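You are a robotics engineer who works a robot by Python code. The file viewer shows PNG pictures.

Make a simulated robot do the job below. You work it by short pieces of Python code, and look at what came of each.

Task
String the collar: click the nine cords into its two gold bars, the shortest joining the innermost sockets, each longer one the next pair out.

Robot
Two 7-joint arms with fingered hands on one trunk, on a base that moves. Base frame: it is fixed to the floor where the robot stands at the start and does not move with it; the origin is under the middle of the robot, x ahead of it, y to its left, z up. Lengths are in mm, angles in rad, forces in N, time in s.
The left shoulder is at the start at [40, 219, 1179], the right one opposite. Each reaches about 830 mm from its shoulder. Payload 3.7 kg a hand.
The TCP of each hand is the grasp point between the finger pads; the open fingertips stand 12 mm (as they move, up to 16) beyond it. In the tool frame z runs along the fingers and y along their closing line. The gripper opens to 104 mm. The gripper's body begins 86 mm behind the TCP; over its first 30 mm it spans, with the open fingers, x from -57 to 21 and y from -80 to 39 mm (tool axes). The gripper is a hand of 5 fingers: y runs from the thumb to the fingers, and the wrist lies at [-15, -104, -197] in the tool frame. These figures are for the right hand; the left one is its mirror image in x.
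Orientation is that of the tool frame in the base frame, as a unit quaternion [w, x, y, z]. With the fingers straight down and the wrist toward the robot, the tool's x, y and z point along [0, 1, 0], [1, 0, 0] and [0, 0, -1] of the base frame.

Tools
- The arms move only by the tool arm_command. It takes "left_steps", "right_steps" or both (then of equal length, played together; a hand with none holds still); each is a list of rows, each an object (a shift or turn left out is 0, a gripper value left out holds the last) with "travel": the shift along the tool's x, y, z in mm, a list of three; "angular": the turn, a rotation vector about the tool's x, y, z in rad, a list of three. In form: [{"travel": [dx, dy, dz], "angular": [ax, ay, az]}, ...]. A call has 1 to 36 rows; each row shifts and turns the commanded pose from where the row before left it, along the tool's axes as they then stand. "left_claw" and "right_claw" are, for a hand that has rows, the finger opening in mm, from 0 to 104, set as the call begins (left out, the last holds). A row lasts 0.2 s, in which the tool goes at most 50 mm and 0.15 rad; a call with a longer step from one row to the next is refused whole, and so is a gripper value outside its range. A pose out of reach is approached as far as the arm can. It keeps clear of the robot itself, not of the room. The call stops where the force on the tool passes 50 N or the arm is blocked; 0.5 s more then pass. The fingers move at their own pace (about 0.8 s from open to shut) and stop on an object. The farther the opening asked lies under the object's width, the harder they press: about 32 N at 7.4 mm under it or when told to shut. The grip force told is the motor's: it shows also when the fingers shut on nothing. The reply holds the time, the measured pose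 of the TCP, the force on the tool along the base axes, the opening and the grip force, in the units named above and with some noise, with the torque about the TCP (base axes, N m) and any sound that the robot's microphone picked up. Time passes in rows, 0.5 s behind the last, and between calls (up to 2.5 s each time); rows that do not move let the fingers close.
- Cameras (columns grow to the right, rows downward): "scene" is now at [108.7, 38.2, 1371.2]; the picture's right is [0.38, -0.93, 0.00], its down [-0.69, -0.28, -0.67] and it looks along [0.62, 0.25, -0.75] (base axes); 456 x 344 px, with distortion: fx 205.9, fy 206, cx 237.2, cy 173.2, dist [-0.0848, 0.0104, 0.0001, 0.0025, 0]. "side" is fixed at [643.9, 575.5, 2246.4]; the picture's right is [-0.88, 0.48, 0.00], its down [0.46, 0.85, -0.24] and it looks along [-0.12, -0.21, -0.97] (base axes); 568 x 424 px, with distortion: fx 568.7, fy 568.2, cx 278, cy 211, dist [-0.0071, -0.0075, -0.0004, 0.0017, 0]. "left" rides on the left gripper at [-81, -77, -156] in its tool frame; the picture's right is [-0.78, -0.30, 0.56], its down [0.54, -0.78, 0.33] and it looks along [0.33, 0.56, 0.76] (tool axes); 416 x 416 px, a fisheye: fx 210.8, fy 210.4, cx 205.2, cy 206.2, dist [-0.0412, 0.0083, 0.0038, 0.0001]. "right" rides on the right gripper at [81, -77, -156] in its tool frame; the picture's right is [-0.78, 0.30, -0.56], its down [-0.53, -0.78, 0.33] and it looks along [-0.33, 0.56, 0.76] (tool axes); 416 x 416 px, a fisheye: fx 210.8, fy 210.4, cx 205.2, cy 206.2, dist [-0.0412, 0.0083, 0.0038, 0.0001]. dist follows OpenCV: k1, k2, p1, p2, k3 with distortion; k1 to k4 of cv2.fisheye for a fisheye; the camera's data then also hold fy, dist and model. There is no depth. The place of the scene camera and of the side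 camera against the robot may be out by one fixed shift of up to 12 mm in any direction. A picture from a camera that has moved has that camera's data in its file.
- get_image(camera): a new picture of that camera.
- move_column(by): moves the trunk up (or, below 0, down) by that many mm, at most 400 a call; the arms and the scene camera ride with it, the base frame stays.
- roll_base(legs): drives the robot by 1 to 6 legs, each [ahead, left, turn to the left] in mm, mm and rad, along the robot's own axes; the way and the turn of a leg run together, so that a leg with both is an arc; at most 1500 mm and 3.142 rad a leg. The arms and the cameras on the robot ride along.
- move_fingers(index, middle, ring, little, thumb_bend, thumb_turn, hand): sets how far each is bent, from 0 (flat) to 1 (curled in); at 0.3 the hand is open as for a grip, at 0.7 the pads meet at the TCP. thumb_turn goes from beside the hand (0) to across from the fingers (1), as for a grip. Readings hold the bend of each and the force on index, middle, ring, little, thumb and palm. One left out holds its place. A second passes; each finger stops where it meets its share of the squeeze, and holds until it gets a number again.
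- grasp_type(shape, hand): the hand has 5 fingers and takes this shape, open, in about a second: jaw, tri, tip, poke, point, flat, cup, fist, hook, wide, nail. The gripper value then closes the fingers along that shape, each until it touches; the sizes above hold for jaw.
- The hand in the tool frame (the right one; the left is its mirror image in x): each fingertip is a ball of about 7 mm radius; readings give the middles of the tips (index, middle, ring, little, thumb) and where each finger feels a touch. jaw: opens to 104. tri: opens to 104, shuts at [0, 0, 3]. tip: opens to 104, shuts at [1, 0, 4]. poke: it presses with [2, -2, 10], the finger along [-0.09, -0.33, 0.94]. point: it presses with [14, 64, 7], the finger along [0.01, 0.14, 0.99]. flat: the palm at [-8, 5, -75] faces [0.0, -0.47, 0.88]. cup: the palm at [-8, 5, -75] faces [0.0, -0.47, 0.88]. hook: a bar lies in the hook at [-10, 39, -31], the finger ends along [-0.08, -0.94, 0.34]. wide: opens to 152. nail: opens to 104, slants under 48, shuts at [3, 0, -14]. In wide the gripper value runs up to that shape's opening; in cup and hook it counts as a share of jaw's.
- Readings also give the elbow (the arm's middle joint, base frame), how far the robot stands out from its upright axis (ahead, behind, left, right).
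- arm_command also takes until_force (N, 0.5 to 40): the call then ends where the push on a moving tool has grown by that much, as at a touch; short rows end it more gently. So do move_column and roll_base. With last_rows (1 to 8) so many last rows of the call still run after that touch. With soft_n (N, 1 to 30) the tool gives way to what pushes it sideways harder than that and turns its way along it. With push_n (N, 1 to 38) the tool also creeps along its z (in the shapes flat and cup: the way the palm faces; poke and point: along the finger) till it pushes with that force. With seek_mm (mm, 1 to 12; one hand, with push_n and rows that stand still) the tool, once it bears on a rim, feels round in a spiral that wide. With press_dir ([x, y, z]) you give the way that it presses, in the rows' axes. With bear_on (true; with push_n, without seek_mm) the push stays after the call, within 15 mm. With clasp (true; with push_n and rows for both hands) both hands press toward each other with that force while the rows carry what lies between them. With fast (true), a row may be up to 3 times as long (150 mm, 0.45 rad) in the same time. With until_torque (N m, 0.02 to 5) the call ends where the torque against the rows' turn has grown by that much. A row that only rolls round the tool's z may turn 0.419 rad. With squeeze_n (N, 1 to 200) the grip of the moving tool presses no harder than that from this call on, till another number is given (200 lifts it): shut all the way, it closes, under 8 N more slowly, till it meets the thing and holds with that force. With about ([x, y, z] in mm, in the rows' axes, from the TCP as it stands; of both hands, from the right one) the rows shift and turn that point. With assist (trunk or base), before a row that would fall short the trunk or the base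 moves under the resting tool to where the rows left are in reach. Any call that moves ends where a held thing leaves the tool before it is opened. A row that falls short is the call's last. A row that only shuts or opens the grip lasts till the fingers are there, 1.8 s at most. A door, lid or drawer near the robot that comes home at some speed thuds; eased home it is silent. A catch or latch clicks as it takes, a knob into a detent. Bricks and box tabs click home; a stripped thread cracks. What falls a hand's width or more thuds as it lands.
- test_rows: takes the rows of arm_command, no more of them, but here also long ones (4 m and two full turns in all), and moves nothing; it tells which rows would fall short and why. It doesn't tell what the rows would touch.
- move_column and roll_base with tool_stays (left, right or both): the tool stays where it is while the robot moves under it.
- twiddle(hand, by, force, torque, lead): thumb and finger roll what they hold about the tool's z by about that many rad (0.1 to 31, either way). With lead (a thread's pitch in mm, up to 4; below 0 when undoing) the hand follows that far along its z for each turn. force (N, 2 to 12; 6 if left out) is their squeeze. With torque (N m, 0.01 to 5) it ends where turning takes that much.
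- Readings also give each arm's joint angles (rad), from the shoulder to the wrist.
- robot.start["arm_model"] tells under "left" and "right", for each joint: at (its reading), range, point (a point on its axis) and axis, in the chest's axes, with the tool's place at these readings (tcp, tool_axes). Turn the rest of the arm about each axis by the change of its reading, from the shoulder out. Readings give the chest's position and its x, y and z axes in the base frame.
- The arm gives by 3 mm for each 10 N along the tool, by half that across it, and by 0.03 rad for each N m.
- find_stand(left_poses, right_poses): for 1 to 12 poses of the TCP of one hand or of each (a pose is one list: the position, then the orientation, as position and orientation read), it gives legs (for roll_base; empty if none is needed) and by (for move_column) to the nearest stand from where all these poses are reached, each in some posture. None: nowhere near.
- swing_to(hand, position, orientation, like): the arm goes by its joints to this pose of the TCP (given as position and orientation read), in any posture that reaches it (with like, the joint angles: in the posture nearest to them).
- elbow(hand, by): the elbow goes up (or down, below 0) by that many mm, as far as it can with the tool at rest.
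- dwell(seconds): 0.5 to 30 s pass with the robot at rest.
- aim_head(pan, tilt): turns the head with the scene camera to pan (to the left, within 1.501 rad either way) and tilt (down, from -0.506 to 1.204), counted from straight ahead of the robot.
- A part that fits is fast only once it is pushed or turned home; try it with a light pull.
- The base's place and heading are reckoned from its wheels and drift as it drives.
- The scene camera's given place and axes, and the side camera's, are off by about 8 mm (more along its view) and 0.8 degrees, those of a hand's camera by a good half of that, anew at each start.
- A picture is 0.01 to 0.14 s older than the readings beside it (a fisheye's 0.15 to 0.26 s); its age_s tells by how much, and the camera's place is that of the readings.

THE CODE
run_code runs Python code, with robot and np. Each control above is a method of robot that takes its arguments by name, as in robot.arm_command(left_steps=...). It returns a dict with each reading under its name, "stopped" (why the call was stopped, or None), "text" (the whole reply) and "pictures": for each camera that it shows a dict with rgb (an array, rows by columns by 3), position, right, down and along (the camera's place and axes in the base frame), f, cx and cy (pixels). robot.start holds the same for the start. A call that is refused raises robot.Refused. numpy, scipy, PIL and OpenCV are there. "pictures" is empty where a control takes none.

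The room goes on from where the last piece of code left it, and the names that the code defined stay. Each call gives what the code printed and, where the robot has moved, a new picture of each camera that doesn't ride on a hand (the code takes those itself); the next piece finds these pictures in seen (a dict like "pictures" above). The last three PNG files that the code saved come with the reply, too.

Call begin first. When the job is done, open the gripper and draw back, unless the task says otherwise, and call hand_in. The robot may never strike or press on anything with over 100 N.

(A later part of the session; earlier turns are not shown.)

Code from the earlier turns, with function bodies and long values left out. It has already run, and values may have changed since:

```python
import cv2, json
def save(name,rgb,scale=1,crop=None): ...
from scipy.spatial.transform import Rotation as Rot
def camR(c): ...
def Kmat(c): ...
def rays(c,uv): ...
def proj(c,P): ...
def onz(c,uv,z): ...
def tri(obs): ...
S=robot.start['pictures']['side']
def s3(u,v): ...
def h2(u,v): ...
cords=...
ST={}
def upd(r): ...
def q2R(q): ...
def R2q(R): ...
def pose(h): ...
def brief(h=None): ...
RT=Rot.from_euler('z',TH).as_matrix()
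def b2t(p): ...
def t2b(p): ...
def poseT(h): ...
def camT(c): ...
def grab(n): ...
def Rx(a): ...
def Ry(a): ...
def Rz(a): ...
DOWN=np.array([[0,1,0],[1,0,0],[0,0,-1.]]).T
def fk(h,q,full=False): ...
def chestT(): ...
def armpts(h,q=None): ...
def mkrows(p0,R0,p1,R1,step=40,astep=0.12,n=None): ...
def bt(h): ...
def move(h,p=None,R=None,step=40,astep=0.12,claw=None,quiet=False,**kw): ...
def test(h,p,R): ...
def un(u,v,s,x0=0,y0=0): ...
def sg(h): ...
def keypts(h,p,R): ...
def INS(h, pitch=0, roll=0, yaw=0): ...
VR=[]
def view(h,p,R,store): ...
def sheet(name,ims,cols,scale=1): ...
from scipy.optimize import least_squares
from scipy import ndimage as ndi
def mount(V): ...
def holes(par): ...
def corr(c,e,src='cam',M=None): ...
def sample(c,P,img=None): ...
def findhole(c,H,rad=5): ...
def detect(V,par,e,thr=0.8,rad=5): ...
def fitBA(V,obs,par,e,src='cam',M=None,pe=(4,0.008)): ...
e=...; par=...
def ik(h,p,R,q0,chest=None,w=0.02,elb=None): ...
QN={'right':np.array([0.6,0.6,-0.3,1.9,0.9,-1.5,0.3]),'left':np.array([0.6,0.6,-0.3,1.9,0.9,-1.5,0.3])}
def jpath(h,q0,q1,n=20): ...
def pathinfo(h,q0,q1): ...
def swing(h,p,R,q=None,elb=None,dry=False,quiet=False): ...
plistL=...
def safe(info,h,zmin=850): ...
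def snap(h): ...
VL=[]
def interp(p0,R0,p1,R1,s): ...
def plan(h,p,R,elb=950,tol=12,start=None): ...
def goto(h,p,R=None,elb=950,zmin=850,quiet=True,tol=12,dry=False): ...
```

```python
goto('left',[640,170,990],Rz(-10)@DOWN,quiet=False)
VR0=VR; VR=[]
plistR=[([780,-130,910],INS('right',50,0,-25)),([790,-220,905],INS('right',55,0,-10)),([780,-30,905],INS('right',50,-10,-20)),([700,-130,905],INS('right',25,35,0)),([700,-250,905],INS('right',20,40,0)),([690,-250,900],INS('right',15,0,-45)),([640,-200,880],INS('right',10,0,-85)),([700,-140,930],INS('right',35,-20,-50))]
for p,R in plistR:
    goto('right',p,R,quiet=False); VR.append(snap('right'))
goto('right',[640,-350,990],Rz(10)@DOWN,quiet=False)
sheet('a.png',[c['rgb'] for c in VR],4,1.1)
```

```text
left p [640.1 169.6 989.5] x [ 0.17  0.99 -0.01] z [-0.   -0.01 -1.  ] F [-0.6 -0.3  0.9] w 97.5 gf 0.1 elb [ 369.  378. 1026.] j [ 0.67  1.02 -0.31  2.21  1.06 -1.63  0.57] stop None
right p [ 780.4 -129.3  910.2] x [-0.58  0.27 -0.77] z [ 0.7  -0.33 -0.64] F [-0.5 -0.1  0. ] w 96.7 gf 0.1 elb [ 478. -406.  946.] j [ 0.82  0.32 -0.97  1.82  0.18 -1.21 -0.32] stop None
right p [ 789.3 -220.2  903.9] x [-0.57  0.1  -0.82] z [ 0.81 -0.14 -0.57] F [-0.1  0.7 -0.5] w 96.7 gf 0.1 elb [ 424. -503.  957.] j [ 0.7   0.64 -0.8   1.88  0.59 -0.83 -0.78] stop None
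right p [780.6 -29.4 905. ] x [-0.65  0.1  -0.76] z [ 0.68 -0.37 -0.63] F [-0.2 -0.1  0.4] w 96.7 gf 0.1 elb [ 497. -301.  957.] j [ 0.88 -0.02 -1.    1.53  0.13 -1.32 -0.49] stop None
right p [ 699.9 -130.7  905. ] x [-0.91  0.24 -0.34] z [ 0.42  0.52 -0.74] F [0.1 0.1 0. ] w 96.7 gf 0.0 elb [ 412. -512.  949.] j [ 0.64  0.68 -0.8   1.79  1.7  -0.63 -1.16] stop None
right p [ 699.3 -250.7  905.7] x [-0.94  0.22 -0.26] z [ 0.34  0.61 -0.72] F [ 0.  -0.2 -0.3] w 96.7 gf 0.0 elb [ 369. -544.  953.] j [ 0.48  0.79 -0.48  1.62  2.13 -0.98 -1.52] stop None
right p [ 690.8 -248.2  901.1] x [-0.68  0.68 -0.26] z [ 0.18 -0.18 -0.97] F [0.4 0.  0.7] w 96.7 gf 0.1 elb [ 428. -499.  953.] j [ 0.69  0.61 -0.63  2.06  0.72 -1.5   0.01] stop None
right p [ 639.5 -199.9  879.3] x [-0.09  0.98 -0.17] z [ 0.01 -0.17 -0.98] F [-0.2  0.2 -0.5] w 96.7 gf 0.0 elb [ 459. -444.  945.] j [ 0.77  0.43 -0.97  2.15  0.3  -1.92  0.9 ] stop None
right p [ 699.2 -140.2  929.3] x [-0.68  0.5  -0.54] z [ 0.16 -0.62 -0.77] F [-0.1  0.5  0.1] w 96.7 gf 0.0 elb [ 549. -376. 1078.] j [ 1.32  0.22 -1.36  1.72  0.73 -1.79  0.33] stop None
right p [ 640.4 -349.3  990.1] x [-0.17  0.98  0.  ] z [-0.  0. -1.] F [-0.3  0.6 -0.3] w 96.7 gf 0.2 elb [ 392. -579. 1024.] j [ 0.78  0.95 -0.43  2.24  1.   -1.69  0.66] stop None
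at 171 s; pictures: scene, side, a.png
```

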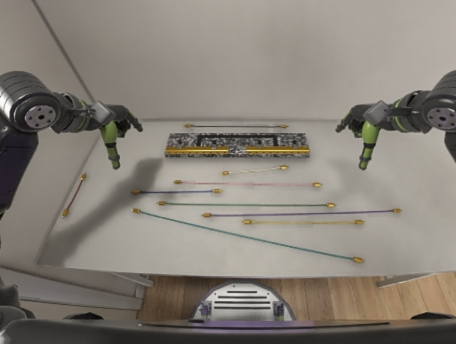

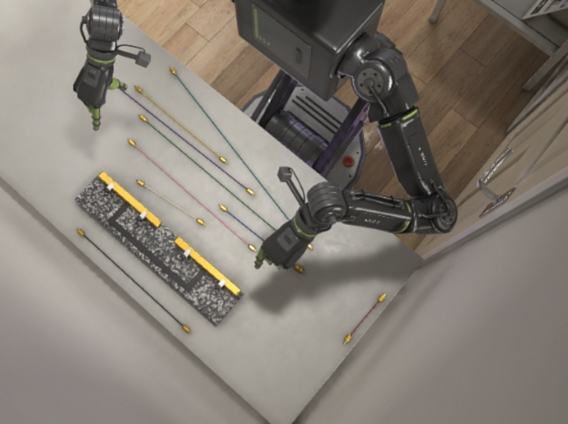

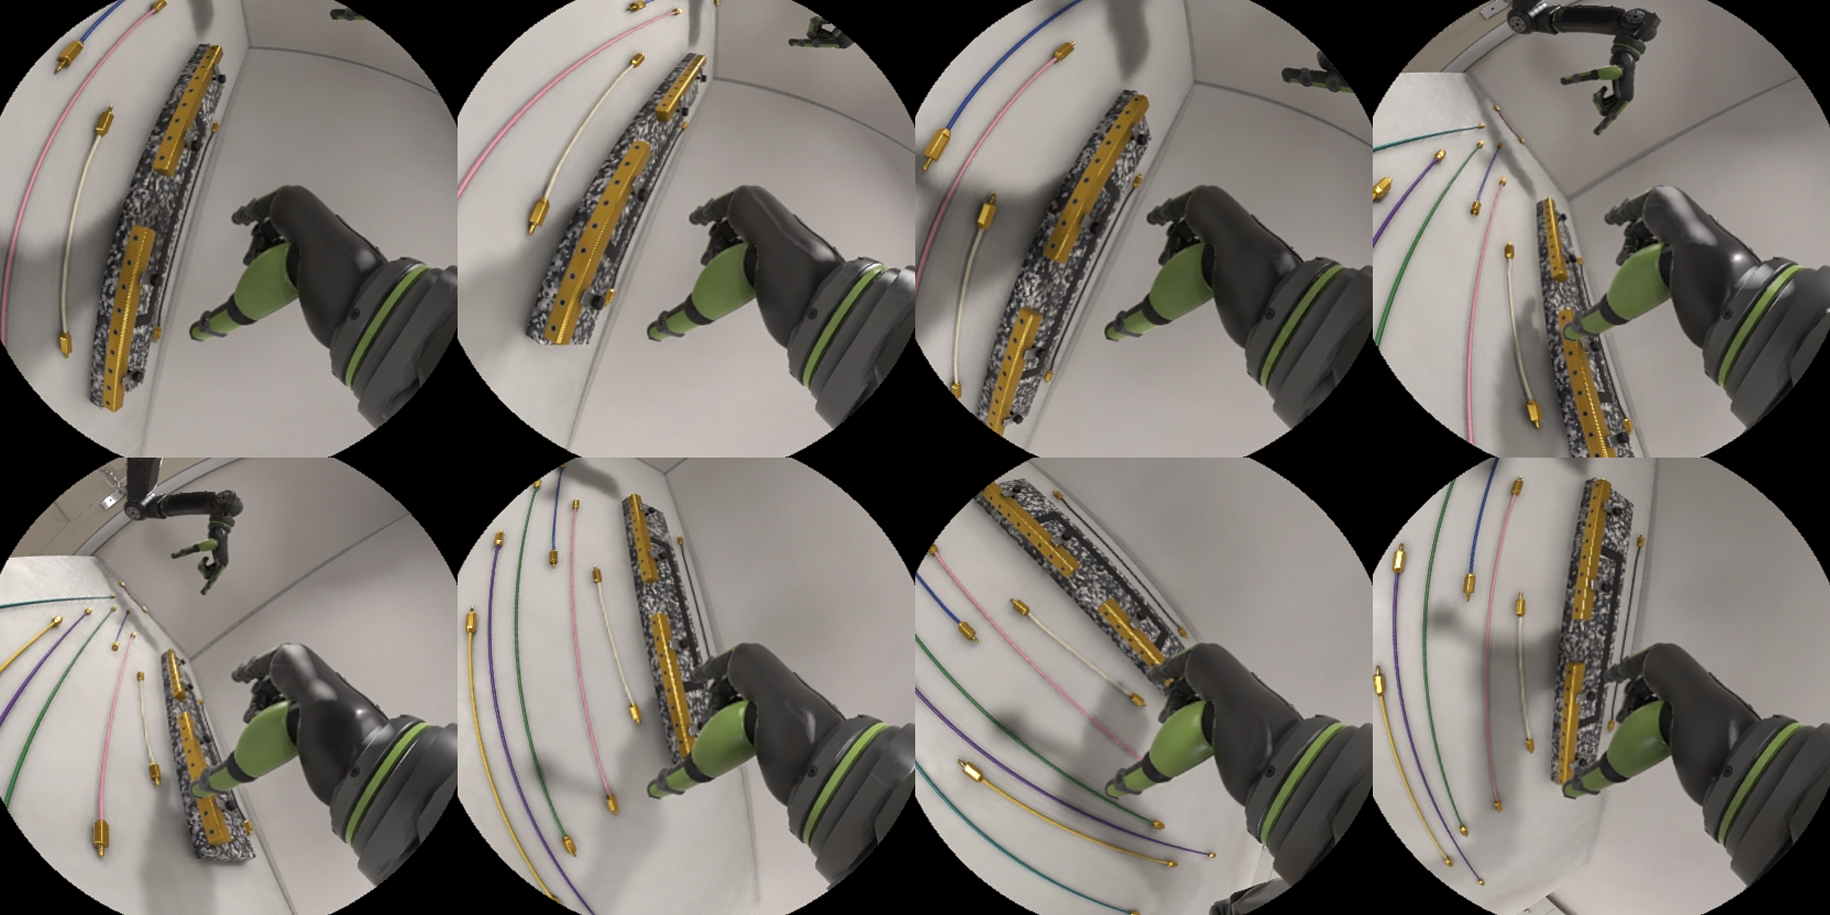

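```python
move('left',[660,120,950],Rz(-5)@DOWN)
upd(robot.elbow(hand='left',by=-60)); bt('left')
ML=mount(VL); MR=mount(VR+VR0); print(ML,MR)
E={'right':e.copy(),'left':np.zeros(6)}
def fitview(c,e,par,rad=9):
    # per-view detection with a coarse common shift
    H=holes(par); cc=corr(c,e); sh=[]
    for k in range(18):
        d=H[k]-cc['position']; dist=np.linalg.norm(d)
        uv=proj(cc,H[k])[0]
        if dist>300 or d[0]/dist<0.5 or np.hypot(uv[0]-207,uv[1]-207)>218 or uv.min()<6 or uv.max()>410: continue
        P,s=findhole2(cc,H[k],rad)
        if s>0.75: sh.append((k,proj(cc,P)[0],s,P-H[k]))
    if not sh: return []
    med=np.median([x[3] for x in sh],0)
    return [x[:3] for x in sh if np.linalg.norm(x[3]-med)<2.5]
findhole2=findhole
for h,V in(('right',VR),('left',VL)):
    for i,c in enumerate(V):
        c['ho']=fitview(c,E[h],par); cc=corr(c,E[h]); H=holes(par)
        print(h,i,len(c['ho']),np.mean([uv-proj(cc,H[k])[0] for k,uv,s in c['ho']],0) if c['ho'] else None)
```

```text
left p [659.4 120.5 950.6] x [0.09 1.   0.  ] z [ 0.  0. -1.] F [ 0.9 -0.2 -0.2] w 97.5 gf 0.0 elb [401. 344. 993.] j [ 0.72  0.84 -0.51  2.21  0.8  -1.69  0.72] stop None
left p [659.2 120.7 950.9] x [ 0.09  1.   -0.  ] z [ 0. -0. -1.] F [0.5 0.1 0.4] w 97.5 gf 0.1 elb [409. 281. 935.] j [ 0.57  0.57 -0.24  2.21  0.62 -1.88  0.48] stop None
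(array([ -80.05,  -77.96, -155.99]), array([[-0.78,  0.53,  0.33],
       [-0.3 , -0.78,  0.56],
       [ 0.56,  0.33,  0.76]]), array([0.77, 0.51, 0.67]), array([0., 0., 0.])) (array([  80.93,  -77.36, -155.51]), array([[-0.78, -0.54, -0.33],
       [ 0.3 , -0.78,  0.56],
       [-0.56,  0.33,  0.76]]), array([0.8 , 1.15, 1.08]), array([0., 0., 0.]))
right 0 14 [ 0.56 -0.04]
right 1 10 [-0.87 -0.33]
right 2 15 [ 0.01 -1.25]
right 3 6 [0.42 0.52]
right 4 3 [-0.9  -0.65]
right 5 3 [-0.45 -0.93]
right 6 5 [ 0.08 -1.32]
right 7 5 [ 0.45 -0.53]
left 0 8 [2.38 2.04]
left 1 9 [4.29 3.81]
left 2 9 [3.22 3.52]
left 3 6 [2.18 6.19]
left 4 3 [2.38 4.94]
left 5 7 [1.14 3.79]
left 6 5 [1.75 1.  ]
left 7 5 [1.56 1.35]
at 175 s; pictures: scene, side
```

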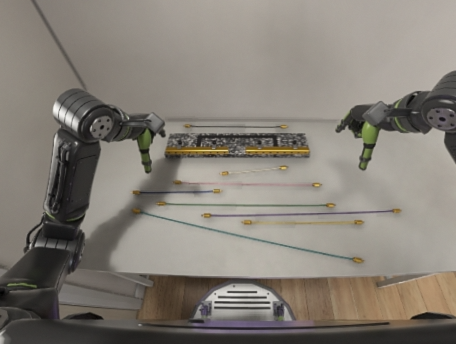

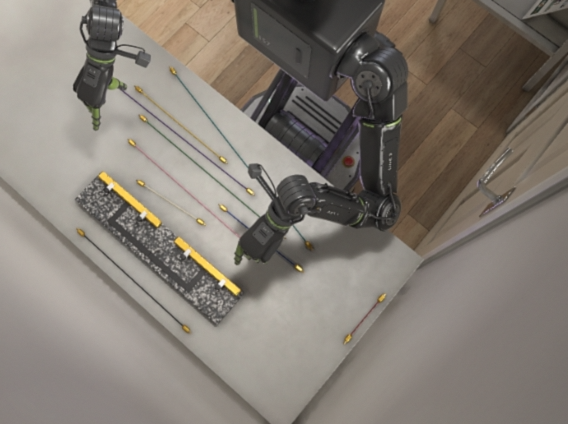

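```python
def goldness(rgb):
    f=rgb.astype(np.float32); return (f[...,0]-f[...,2])/(f[...,0]+f[...,2]+20)
def goldmask(rgb,thr=0.33):
    f=rgb.astype(np.float32); g=goldness(rgb); hue=(f[...,1]-f[...,2])/(f[...,0]-f[...,2]+1e-3)
    return (g>thr)&(hue>0.4)
# initial plug list from the side picture (bias removed roughly)
PL={}
for n,(a,b) in cords.items():
    P=b2t(onz(S,[s3(*a),s3(*b)],805))+np.array([4,22,0]); PL[n+'L']=P[0]; PL[n+'R']=P[1]
def plugobs(c,e,PL,names,tol=18):
    cc=corr(c,e); m=goldmask(c['rgb']); m=ndi.binary_opening(m,np.ones((3,3)))
    lab,n=ndi.label(m); out=[]
    if n==0: return out
    cen=np.array(ndi.center_of_mass(m,lab,range(1,n+1)))[:,::-1]; ar=ndi.sum(m,lab,range(1,n+1))
    Pw=onz(cc,cen,PL[names[0]][2])
    for nm in names:
        d=np.linalg.norm(Pw-PL[nm],axis=1); j=d.argmin(); dist=np.linalg.norm(PL[nm]-cc['position'])
        a=ar[j]*(dist/210)**2
        if d[j]<tol and 150<a<480 and dist<380 and np.hypot(*(cen[j]-207))<212 and cen[j].min()>12 and cen[j].max()<403: out.append((nm,cen[j],Pw[j]))
    return out
names=[k for k in PL if k[:-1] in('cream','pink','blue','green','purple','teal')]
E['left']=np.array([-2,-4,0,0,0,0.])
for h,V in(('right',VR),('left',VL)):
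    for i,c in enumerate(V):
        c['po']=plugobs(c,E[h],PL,names,25); print(h,i,[(n,(P-PL[n]).round(0)[:2].tolist()) for n,uv,P in c['po']])
```

```text
right 0 [('creamL', [3.0, -0.0]), ('creamR', [2.0, 5.0])]
right 1 [('creamR', [1.0, 7.0])]
right 2 [('creamL', [2.0, -0.0]), ('blueR', [2.0, 5.0]), ('pinkL', [2.0, -2.0])]
right 3 [('creamR', [3.0, 7.0])]
right 4 [('pinkR', [3.0, 9.0])]
right 5 [('pinkR', [3.0, 9.0]), ('greenR', [3.0, 7.0])]
right 6 [('creamL', [4.0, -0.0]), ('creamR', [3.0, 8.0]), ('blueR', [3.0, 5.0])]
right 7 [('creamL', [3.0, -1.0]), ('pinkL', [3.0, -1.0])]
left 0 [('creamL', [-2.0, -2.0])]
left 1 [('creamL', [-1.0, -0.0])]
left 2 [('creamL', [-2.0, 0.0]), ('creamR', [-0.0, 7.0])]
left 3 [('creamL', [-0.0, 2.0]), ('blueR', [-2.0, 4.0])]
left 4 [('pinkL', [-2.0, 2.0]), ('greenL', [-3.0, 1.0])]
left 5 [('blueL', [-4.0, -0.0]), ('blueR', [-0.0, 1.0]), ('pinkL', [-1.0, -0.0]), ('greenL', [-2.0, -3.0])]
left 6 [('blueR', [1.0, 0.0]), ('greenL', [-1.0, -4.0]), ('purpleL', [1.0, -5.0])]
left 7 [('creamL', [-0.0, -2.0]), ('creamR', [2.0, 3.0]), ('blueR', [-2.0, 2.0])]
at 175 s; pictures: none, as the robot has not moved
```

```python
def plugobs(c,e,PL,names,tol=18):
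    cc=corr(c,e); m=goldmask(c['rgb']); m=ndi.binary_opening(m,np.ones((3,3)))
    lab,n=ndi.label(m); out=[]
    if n==0: return out
    cen=np.array(ndi.center_of_mass(m,lab,range(1,n+1)))[:,::-1]; ar=ndi.sum(m,lab,range(1,n+1))
    Pw=onz(cc,cen,PL[names[0]][2])
    for nm in names:
        d=np.linalg.norm(Pw-PL[nm],axis=1); j=d.argmin(); dist=np.linalg.norm(PL[nm]-cc['position'])
        a=ar[j]*(dist/210)**2
        if d[j]<tol and 200<a<800 and dist<450 and np.hypot(*(cen[j]-207))<222 and cen[j].min()>10 and cen[j].max()<405: out.append((nm,cen[j],Pw[j]))
    return out
ALL=[('right',c) for c in VR]+[('left',c) for c in VL]
for h,c in ALL: c['po']=plugobs(c,E[h],PL,names,16)
used=sorted({n for h,c in ALL for n,_,_ in c['po']}); print(used,sum(len(c['po']) for h,c in ALL))
def pert(cc,d):
    o=dict(cc); R=Rot.from_rotvec(d[3:]).as_matrix()
    o['position']=cc['position']+d[:3]
    for k in('right','down','along'): o[k]=R@cc[k]
    return o
def bigBA(src='cam',sp=0.8,sr=0.002):
    x0=np.r_[par,E['right'],E['left'],805.,np.ravel([PL[n][:2] for n in used]),np.zeros(6*len(ALL))]
    o=20+2*len(used)
    def res(x,raw=False):
        H=holes(x[:7]); e={'right':x[7:13],'left':x[13:19]}; pl={n:np.r_[x[20+2*i:22+2*i],x[19]] for i,n in enumerate(used)}
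        rh=[];rp=[]
        for i,(h,c) in enumerate(ALL):
            cc=pert(corr(c,e[h],src,MR if h=='right' else ML),x[o+6*i:o+6*i+6])
            if c['ho']: rh.append(proj(cc,H[[k for k,_,_ in c['ho']]])-np.array([uv for _,uv,_ in c['ho']]))
            if c['po']: rp.append(proj(cc,[pl[n] for n,_,_ in c['po']])-np.array([uv for _,uv,_ in c['po']]))
        rh=np.vstack(rh);rp=np.vstack(rp); d=x[o:].reshape(-1,6)
        if raw: return rh,rp,d
        return np.r_[rh.ravel()/0.15,rp.ravel()/0.5,(d[:,:3]/sp).ravel(),(d[:,3:]/sr).ravel(),x[7:10]/5,x[10:13]/.008,x[13:16]/5,x[16:19]/.008]
    s=least_squares(res,x0,loss='soft_l1',x_scale='jac',max_nfev=30)
    rh,rp,d=res(s.x,True); sd=np.sqrt(np.diag(np.linalg.inv(s.jac.T@s.jac)))
    print(src,'cost',s.cost.round(1),'rms',rh.std().round(3),rp.std().round(3),'d',d[:,:3].std(0),d[:,3:].std(0)*1000)
    print(' par',np.round(s.x[:7],4).tolist(),'\n eR',np.round(s.x[7:13],4).tolist(),'\n eL',np.round(s.x[13:19],4).tolist(),'plug z',s.x[19],'\n sd',sd[:20])
    return s.x,d
xa,da=bigBA('cam'); xb,db=bigBA('tool')
print(np.c_[da[:,:3],db[:,:3]])
```

```text
['creamL', 'creamR', 'purpleL'] 4
cam cost 24.1 rms 0.054 0.046 d [0.42 0.37 0.45] [0.62 0.41 0.95]
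 par [756.4246, -84.3082, 830.7011, 0.0051, -0.0027, 80.0505, 23.0333] 
 eR [1.4057, 1.8538, -10.073, 0.0069, 0.005, -0.0017] 
 eL [-3.0187, -1.2248, 5.7161, 0.0091, 0.0006, 0.0017] plug z 813.9465970215856 
 sd [ 0.57  0.51  0.66  0.    0.    0.26  0.07  0.97  0.77  0.9   0.    0.    0.    0.9   0.73  0.85  0.    0.    0.   12.44]
tool cost 26.7 rms 0.056 0.042 d [0.41 0.42 0.46] [0.77 0.54 0.95]
 par [756.6584, -85.3709, 831.0884, 0.0025, -0.0005, 80.1137, 23.0468] 
 eR [1.271, 2.5879, -10.9283, 0.0056, 0.006, 0.0001] 
 eL [-3.7681, -1.7472, 6.0155, 0.0113, 0.0014, 0.005] plug z 815.3472432469065 
 sd [ 0.56  0.51  0.66  0.    0.    0.26  0.07  0.95  0.77  0.91  0.    0.    0.    0.91  0.76  0.84  0.    0.    0.   11.92]
[[ 0.78  0.18 -1.33 -0.23 -0.   -0.89]
 [ 0.31  0.33  0.58  0.96  0.27  0.71]
 [-0.51 -0.35  0.57 -0.83  0.62 -0.28]
 [-0.33  0.86 -0.22  0.36  0.52 -0.32]
 [ 0.45 -0.41  0.36  0.13  0.03 -0.25]
 [ 0.15 -0.26  0.15 -0.36 -1.01 -0.22]
 [-0.29  0.36 -0.14 -0.07 -0.04  0.8 ]
 [-0.63  0.2   0.17 -0.05  0.39  0.58]
 [-0.05 -0.01 -0.16  0.28 -0.65 -0.31]
 [ 0.24  0.1  -0.26 -0.   -0.47 -0.06]
 [-0.79 -0.61  0.52  0.07  0.35  0.1 ]
 [ 0.13  0.07 -0.34  0.69 -0.29 -0.09]
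 [ 0.49 -0.06 -0.16 -0.17  0.06 -0.58]
 [-0.25 -0.42 -0.12  0.   -0.05  0.4 ]
 [-0.09  0.4  -0.08 -0.34  0.18  0.33]
 [ 0.29 -0.28  0.1  -0.2  -0.23  0.2 ]]
at 175 s; pictures: none, as the robot has not moved
```

```python
par=(xa[:7]+xb[:7])/2; E['right']=(xa[7:13]+xb[7:13])/2; E['left']=(xa[13:19]+xb[13:19])/2
def plugobs(c,e,PL,names,tol=18):
    cc=corr(c,e); m=goldmask(c['rgb']); m=ndi.binary_opening(m,np.ones((3,3)))
    lab,n=ndi.label(m); out=[]
    if n==0: return out
    cen=np.array(ndi.center_of_mass(m,lab,range(1,n+1)))[:,::-1]; ar=ndi.sum(m,lab,range(1,n+1))
    Pw=onz(cc,cen,PL[names[0]][2])
    for nm in names:
        d=np.linalg.norm(Pw-PL[nm],axis=1); j=d.argmin(); dist=np.linalg.norm(PL[nm]-cc['position'])
        a=ar[j]*(dist/210)**2
        if d[j]<tol and 90<a<400 and dist<400 and np.hypot(*(cen[j]-207))<222 and cen[j].min()>10 and cen[j].max()<405: out.append((nm,cen[j],Pw[j]))
    return out
for h,c in ALL: c['po']=plugobs(c,E[h],PL,names,16)
used=sorted({n for h,c in ALL for n,_,_ in c['po']}); print(used,sum(len(c['po']) for h,c in ALL))
xa,da=bigBA('cam'); xb,db=bigBA('tool')
par=(xa[:7]+xb[:7])/2; E['right']=(xa[7:13]+xb[7:13])/2; E['left']=(xa[13:19]+xb[13:19])/2
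for i,n in enumerate(used): PL[n]=np.r_[xa[20+2*i:22+2*i],xa[19]]
print({n:PL[n].round(1).tolist() for n in used})
def ortho(c,u0,u1,v0,v1,z,res=0.2):
    us=np.arange(u1,u0,-res); vs=np.arange(v1,v0,-res); vv,uu=np.meshgrid(vs,us)
    return sample(c,np.stack([uu,vv,0*uu+z],-1))
ims_=[]
for (i,nm) in [(1,'creamR'),(2,'creamL'),(2,'blueR'),(8,'creamL'),(14,'blueR'),(14,'purpleL')]:
    h,c=ALL[i]; cc=pert(corr(c,xa[7:13] if h=='right' else xa[13:19]),da[i]); P=PL[nm]
    im=ortho(cc,P[0]-15,P[0]+15,P[1]-25,P[1]+25,P[2],0.1)[:300,:500].copy()
    for g in range(0,500,50): im[::6,g]=(255,0,0)
    for g in range(0,300,50): im[g,::6]=(255,0,0)
    ims_.append(im); print(nm,(cc['position']-P).round(0))
sheet('a.png',ims_,3,1)
```

```text
['blueL', 'blueR', 'creamL', 'creamR', 'greenL', 'greenR', 'pinkL', 'pinkR', 'purpleL', 'tealL'] 55
cam cost 50.8 rms 0.058 0.361 d [0.43 0.41 0.47] [0.76 0.66 1.02]
 par [756.4511, -84.4166, 830.6429, 0.0057, 0.0023, 80.0932, 23.0349] 
 eR [0.7311, 2.4292, -10.0665, 0.008, 0.0065, 0.0022] 
 eL [-3.4426, -2.0408, 5.8649, 0.0075, 0.0016, 0.0059] plug z 805.874816915498 
 sd [0.58 0.49 0.67 0.   0.   0.25 0.07 0.87 0.69 0.87 0.   0.   0.   0.82 0.65 0.81 0.   0.   0.   0.69]
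tool cost 52.0 rms 0.06 0.362 d [0.44 0.39 0.39] [0.76 0.95 1.02]
 par [756.629, -85.4509, 830.9838, 0.0032, 0.003, 80.1401, 23.0449] 
 eR [0.7687, 3.0082, -11.0077, 0.0062, 0.0073, 0.0028] 
 eL [-3.9409, -2.4384, 6.1436, 0.0097, 0.002, 0.0078] plug z 806.0846288076995 
 sd [0.55 0.48 0.64 0.   0.   0.25 0.07 0.85 0.68 0.88 0.   0.   0.   0.82 0.67 0.81 0.   0.   0.   0.66]
{'blueL': [619.0, 224.4, 805.9], 'blueR': [626.0, -25.6, 805.9], 'creamL': [691.2, -46.9, 805.9], 'creamR': [715.7, -234.1, 805.9], 'greenL': [581.9, 133.5, 805.9], 'greenR': [579.9, -354.9, 805.9], 'pinkL': [656.3, 98.8, 805.9], 'pinkR': [650.0, -329.7, 805.9], 'purpleL': [547.8, -2.3, 805.9], 'tealL': [557.7, 208.6, 805.9]}
creamR [-118.  -38.  125.]
creamL [-105.    8.  154.]
blueR [-40. -14. 154.]
creamL [-93.   2. 143.]
blueR [-66. -41. 213.]
purpleL [ 12. -64. 213.]
at 175 s; pictures: a.png
```

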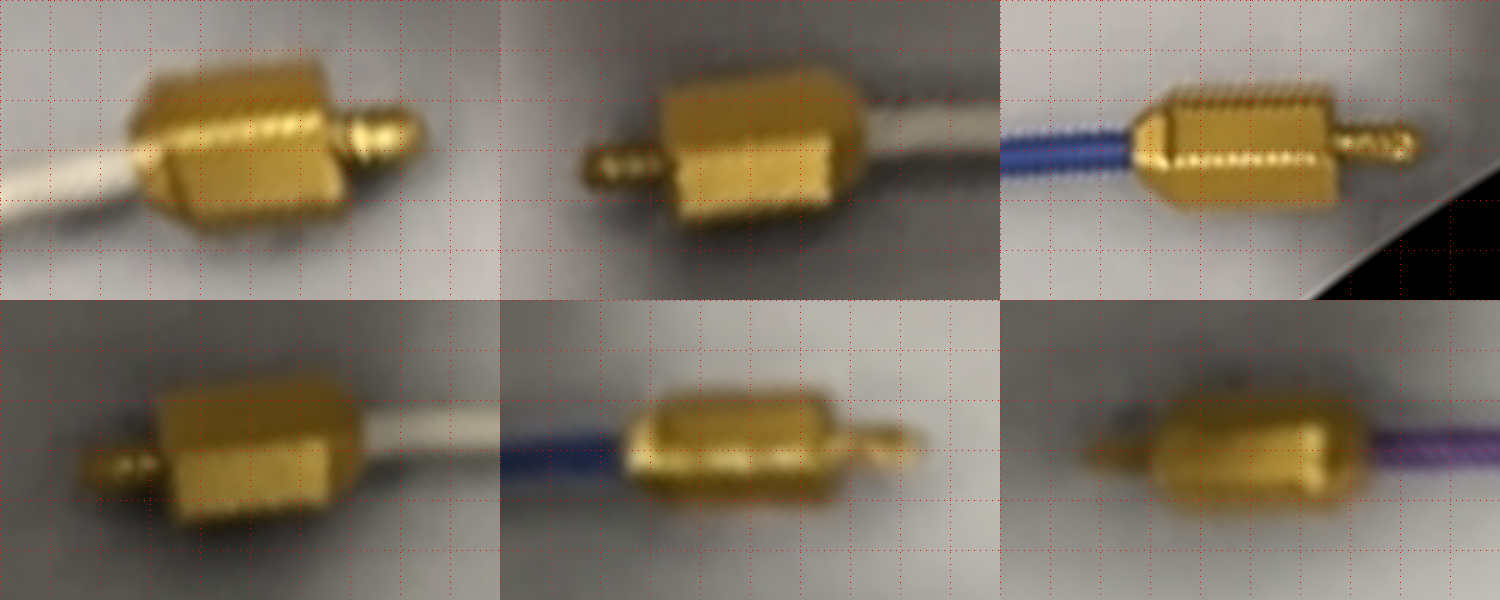

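```python
upd(robot.move_column(by=50)); print(chestT()[0]); bt('left')
for p,R in [([640,230,920],Rz(25)@DOWN),([600,300,900],Rz(50)@DOWN)]:
    q,er,pts=ik('left',p,R,ST['left_joint angles'],elb=950); print(q.round(2),er,pts[3],pts[5],keypts('left',p,R))
move('left',[640,230,920],Rz(25)@DOWN)
W1=snap('left'); save('a.png',W1['rgb'],2.5)
```

```text
[ 206.99 -107.42 1196.5 ]
left p [659.1 120.9 998.5] x [0.09 1.   0.  ] z [ 0.  0. -1.] F [ 0.3 -0.   0.1] w 97.5 gf 0.2 elb [408. 282. 985.] j [ 0.58  0.58 -0.24  2.21  0.62 -1.89  0.49] stop None
[ 0.21  0.62 -0.03  2.18  0.32 -1.76  0.69] 4.01659462574987e-05 [317.63 295.17 950.01] [ 538.95  199.39 1117.27] {'cam': array([ 604.,  124., 1076.]), 'wrist': array([ 539.,  200., 1117.]), 'idx': array([693., 255., 917.]), 'thumb': array([587., 205., 917.]), 'b1': array([709., 236., 980.]), 'b2': array([ 578.,  174., 1020.]), 'b3': array([652., 299., 980.]), 'b4': array([ 543.,  249., 1020.])}
[ 0.06  0.66  0.09  2.18  0.18 -1.84  0.97] 6.0977055155543296e-05 [279.23 305.83 949.97] [ 521.34  229.55 1097.26] {'cam': array([ 613.,  189., 1056.]), 'wrist': array([ 522.,  230., 1097.]), 'idx': array([637., 344., 897.]), 'thumb': array([562., 255., 897.]), 'b1': array([660., 334., 960.]), 'b2': array([ 567.,  223., 1000.]), 'b3': array([581., 368., 960.]), 'b4': array([ 504.,  276., 1000.])}
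left p [641.8 229.2 922.4] x [-0.42  0.91  0.  ] z [ 0.  0. -1.] F [-0.3  0.  -0.1] w 97.5 gf 0.1 elb [315. 318. 974.] j [ 0.23  0.73 -0.11  2.19  0.38 -1.74  0.8 ] stop None
at 180 s; pictures: scene, side, a.png
```

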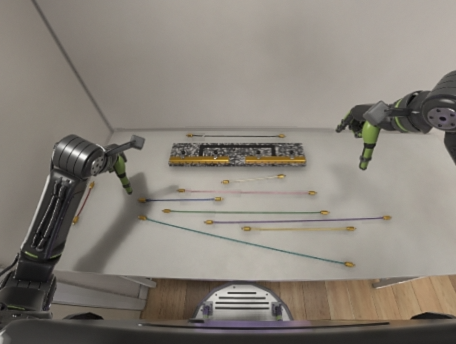

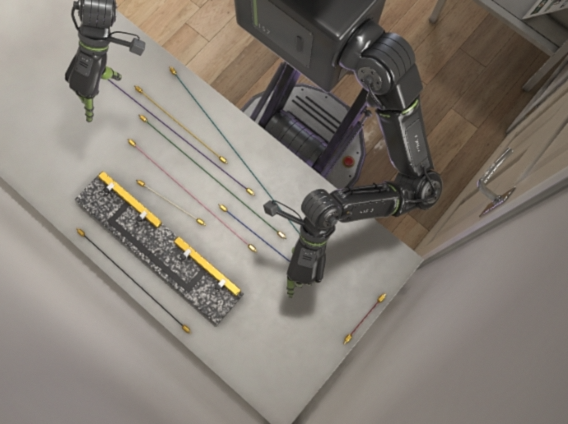

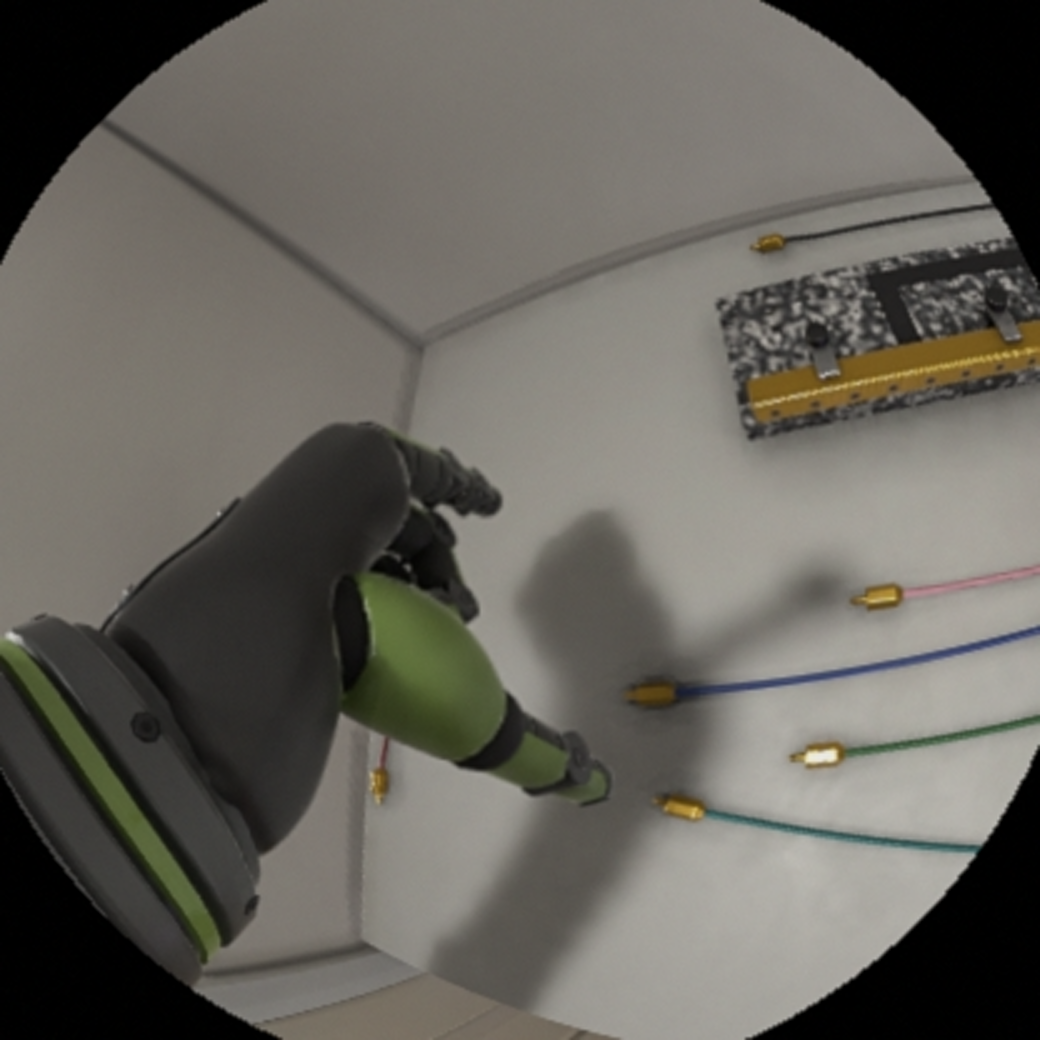

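```python
def cc_(h,c): return corr(c,E[h])
w=cc_('left',W1)
print('red near',onz(w,[un(379,785,2.5)],805.5))
print('edge',onz(w,[un(362,940,2.5),un(365,760,2.5),un(412,420,2.5),un(425,347,2.5),un(700,238,2.5),un(950,187,2.5)],800))
print('black L',onz(w,[un(769,243,2.5)],805.5))
# wall corner: vertical line seen from two places
def az(c,uv): d=rays(c,[uv])[0]; return c['position'][:2],d[:2]/np.linalg.norm(d[:2])
def isect(l):
    A=np.zeros((2,2));b=np.zeros(2)
    for p,d in l: M=np.eye(2)-np.outer(d,d);A+=M;b+=M@p
    return np.linalg.solve(A,b)
r0=cc_('right',VR[0]); r2=cc_('right',VR[2])
save('a.png',np.hstack([VR[0]['rgb'][0:140,170:416],VR[2]['rgb'][0:140,170:416]]),3.5)
save('b.png',W1['rgb'],5,(60,270,220,416))
print(isect([az(w,un(200,186,2.5)),az(r0,(300,52.5))]))
```

```text
red near [[543.82 429.74 805.5 ]]
edge [[395.09 451.51 800.  ]
 [559.91 454.05 800.  ]
 [859.09 445.52 800.  ]
 [947.67 446.21 800.  ]
 [949.9  160.55 800.  ]
 [943.37 -64.16 800.  ]]
black L [[914.92 109.15 805.5 ]]
[973.21 474.89]
at 180 s; pictures: a.png, b.png
```

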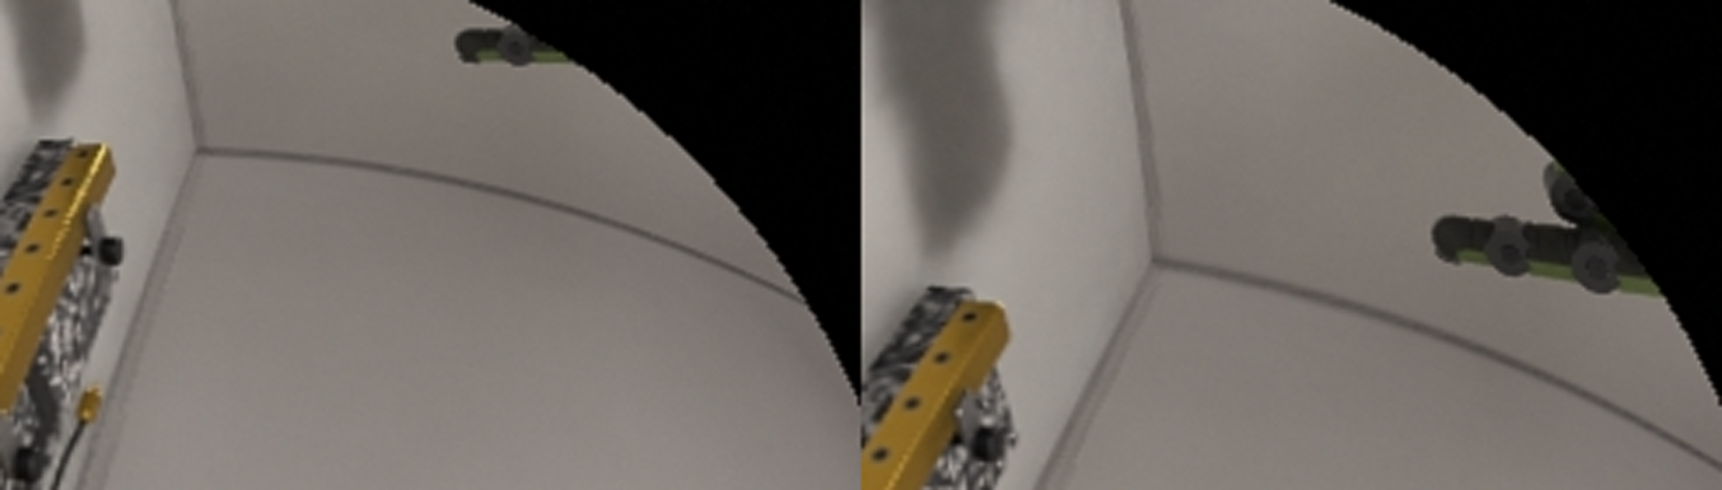

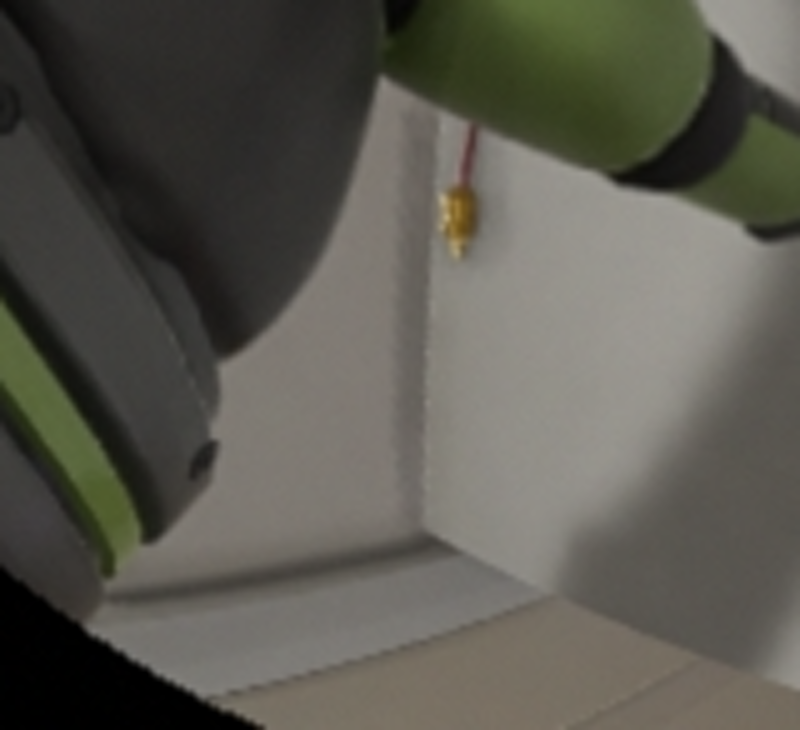

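```python
move('left',[600,-20,930],DOWN,claw=26)
goto('right',[700,-170,900],INS('right',25,42,0),quiet=False)
c=snap('right'); r_=cc_('right',c); p,R=poseT('left'); tips=np.array(ST['left_fingertips']); print(tips)
ys=np.arange(-110,70,0.2); zs=np.arange(-120,30,0.2); yy,zz=np.meshgrid(ys,zs)
im=sample(r_,p+np.stack([0*yy,yy,zz],-1)@R.T).copy()
for y in range(-100,70,10): im[::5,int((y+110)/0.2)]=(255,0,0) if y else (0,0,255)
for z in range(-110,30,10): im[int((z+120)/0.2),::5]=(255,0,0) if z else (0,0,255)
for t in tips[[0,4]]: cv2.circle(im,(int((t[1]+110)/.2),int((t[2]+120)/.2)),35,(0,255,255),1)
save('a.png',im,1.3); save('b.png',c['rgb'],2); print(R.T@(r_['position']-p))
```

```text
left p [597.5 -20.5 929. ] x [0. 1. 0.] z [ 0.  0. -1.] F [-0.6 -0.3  0.1] w 20.5 gf 0.1 elb [400. 200. 934.] j [ 0.48  0.31 -0.74  2.31  0.12 -1.98  0.83] stop None
right p [ 700.3 -170.4  900.2] x [-0.91  0.28 -0.31] z [ 0.42  0.61 -0.67] F [-0.7  0.1 -0.9] w 96.7 gf 0.0 elb [ 360. -487.  950.] j [ 0.36  0.56 -0.49  1.62  1.92 -0.82 -1.6 ] stop None
[[  0.6  18.7   4.5]
 [  8.5  -4.1 -47.4]
 [ 24.1  -6.7 -54.4]
 [ 36.2  -8.5 -62.5]
 [  0.7 -21.2   2.4]]
[-290.04  -41.31    1.38]
at 191 s; pictures: scene, side, a.png, b.png
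```

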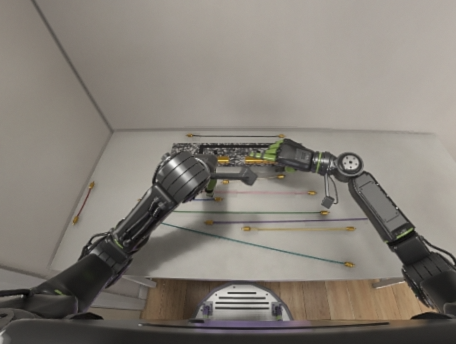

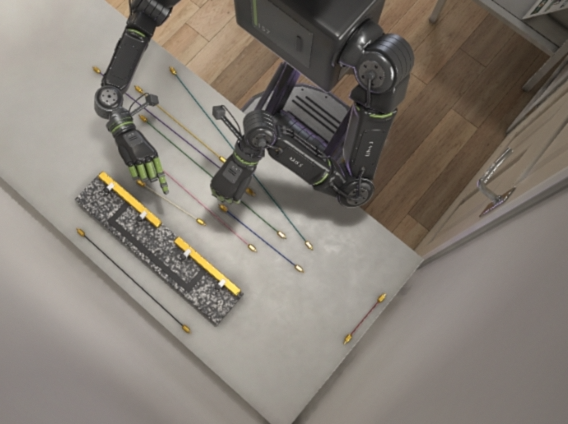

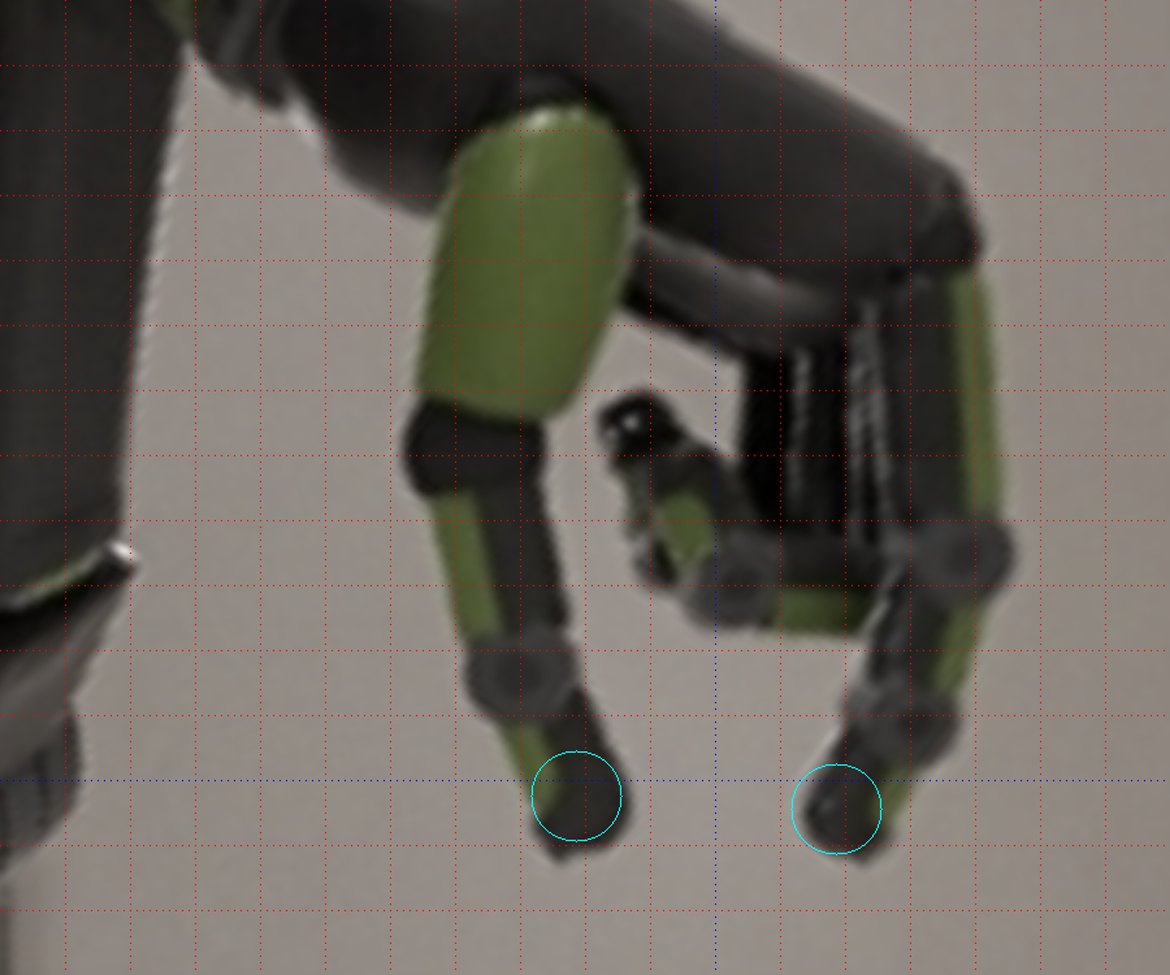

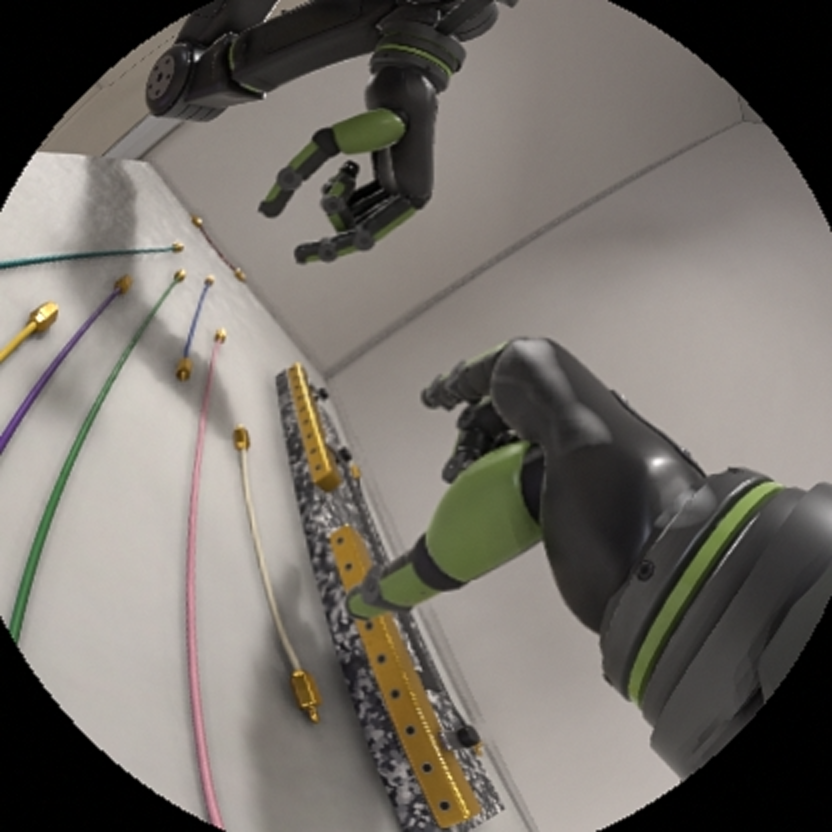

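```python
goto('right',[640,-350,990],Rz(10)@DOWN,quiet=False)
def planeimg(c,O,ex,ey,w,h,res=0.2):
    xs=np.arange(0,w,res); ys=np.arange(0,h,res); xx,yy=np.meshgrid(xs,ys)
    return sample(c,np.array(O,float)+xx[...,None]*np.array(ex,float)+yy[...,None]*np.array(ey,float)).copy()
def grid(im,res,step,col=(255,0,0)):
    n=int(round(step/res)); im[::5,::n]=col; im[::n,::5]=col; return im
out=[]
for i in (4,5,6,1):
    h,c=ALL[i]; cc=pert(corr(c,xa[7:13]),da[i]); print(cc['position'])
    out.append(grid(planeimg(cc,[830,-280,820],[0,-1,0],[-1,0,0],80,110),0.2,10))
sheet('a.png',out,4,1)
out=[]
for i in (1,2,0,9):
    h,c=ALL[i]; cc=pert(corr(c,xa[7:13] if h=='right' else xa[13:19]),da[i]); print(cc['position'])
    out.append(grid(planeimg(cc,[756.5,-20,860],[0,-1,0],[0,0,-1],140,70),0.2,10))
sheet('b.png',out,2,1.2)
```

```text
right p [ 640.4 -350.9  989.1] x [-0.17  0.98 -0.  ] z [ 0. -0. -1.] F [-0.7 -0.2  0.4] w 96.7 gf 0.0 elb [ 373. -564. 1028.] j [ 0.54  0.86 -0.33  2.26  0.84 -1.65  0.58] stop None
[ 567.33 -396.18  946.27]
[ 544.2  -223.54 1037.04]
[ 545.15  -97.43 1026.68]
[ 597.41 -271.89  930.64]
[ 597.41 -271.89  930.64]
[585.84 -39.19 959.81]
[ 582.83 -130.52  950.97]
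[609.6   92.04 931.15]
at 197 s; pictures: scene, side, a.png, b.png
```

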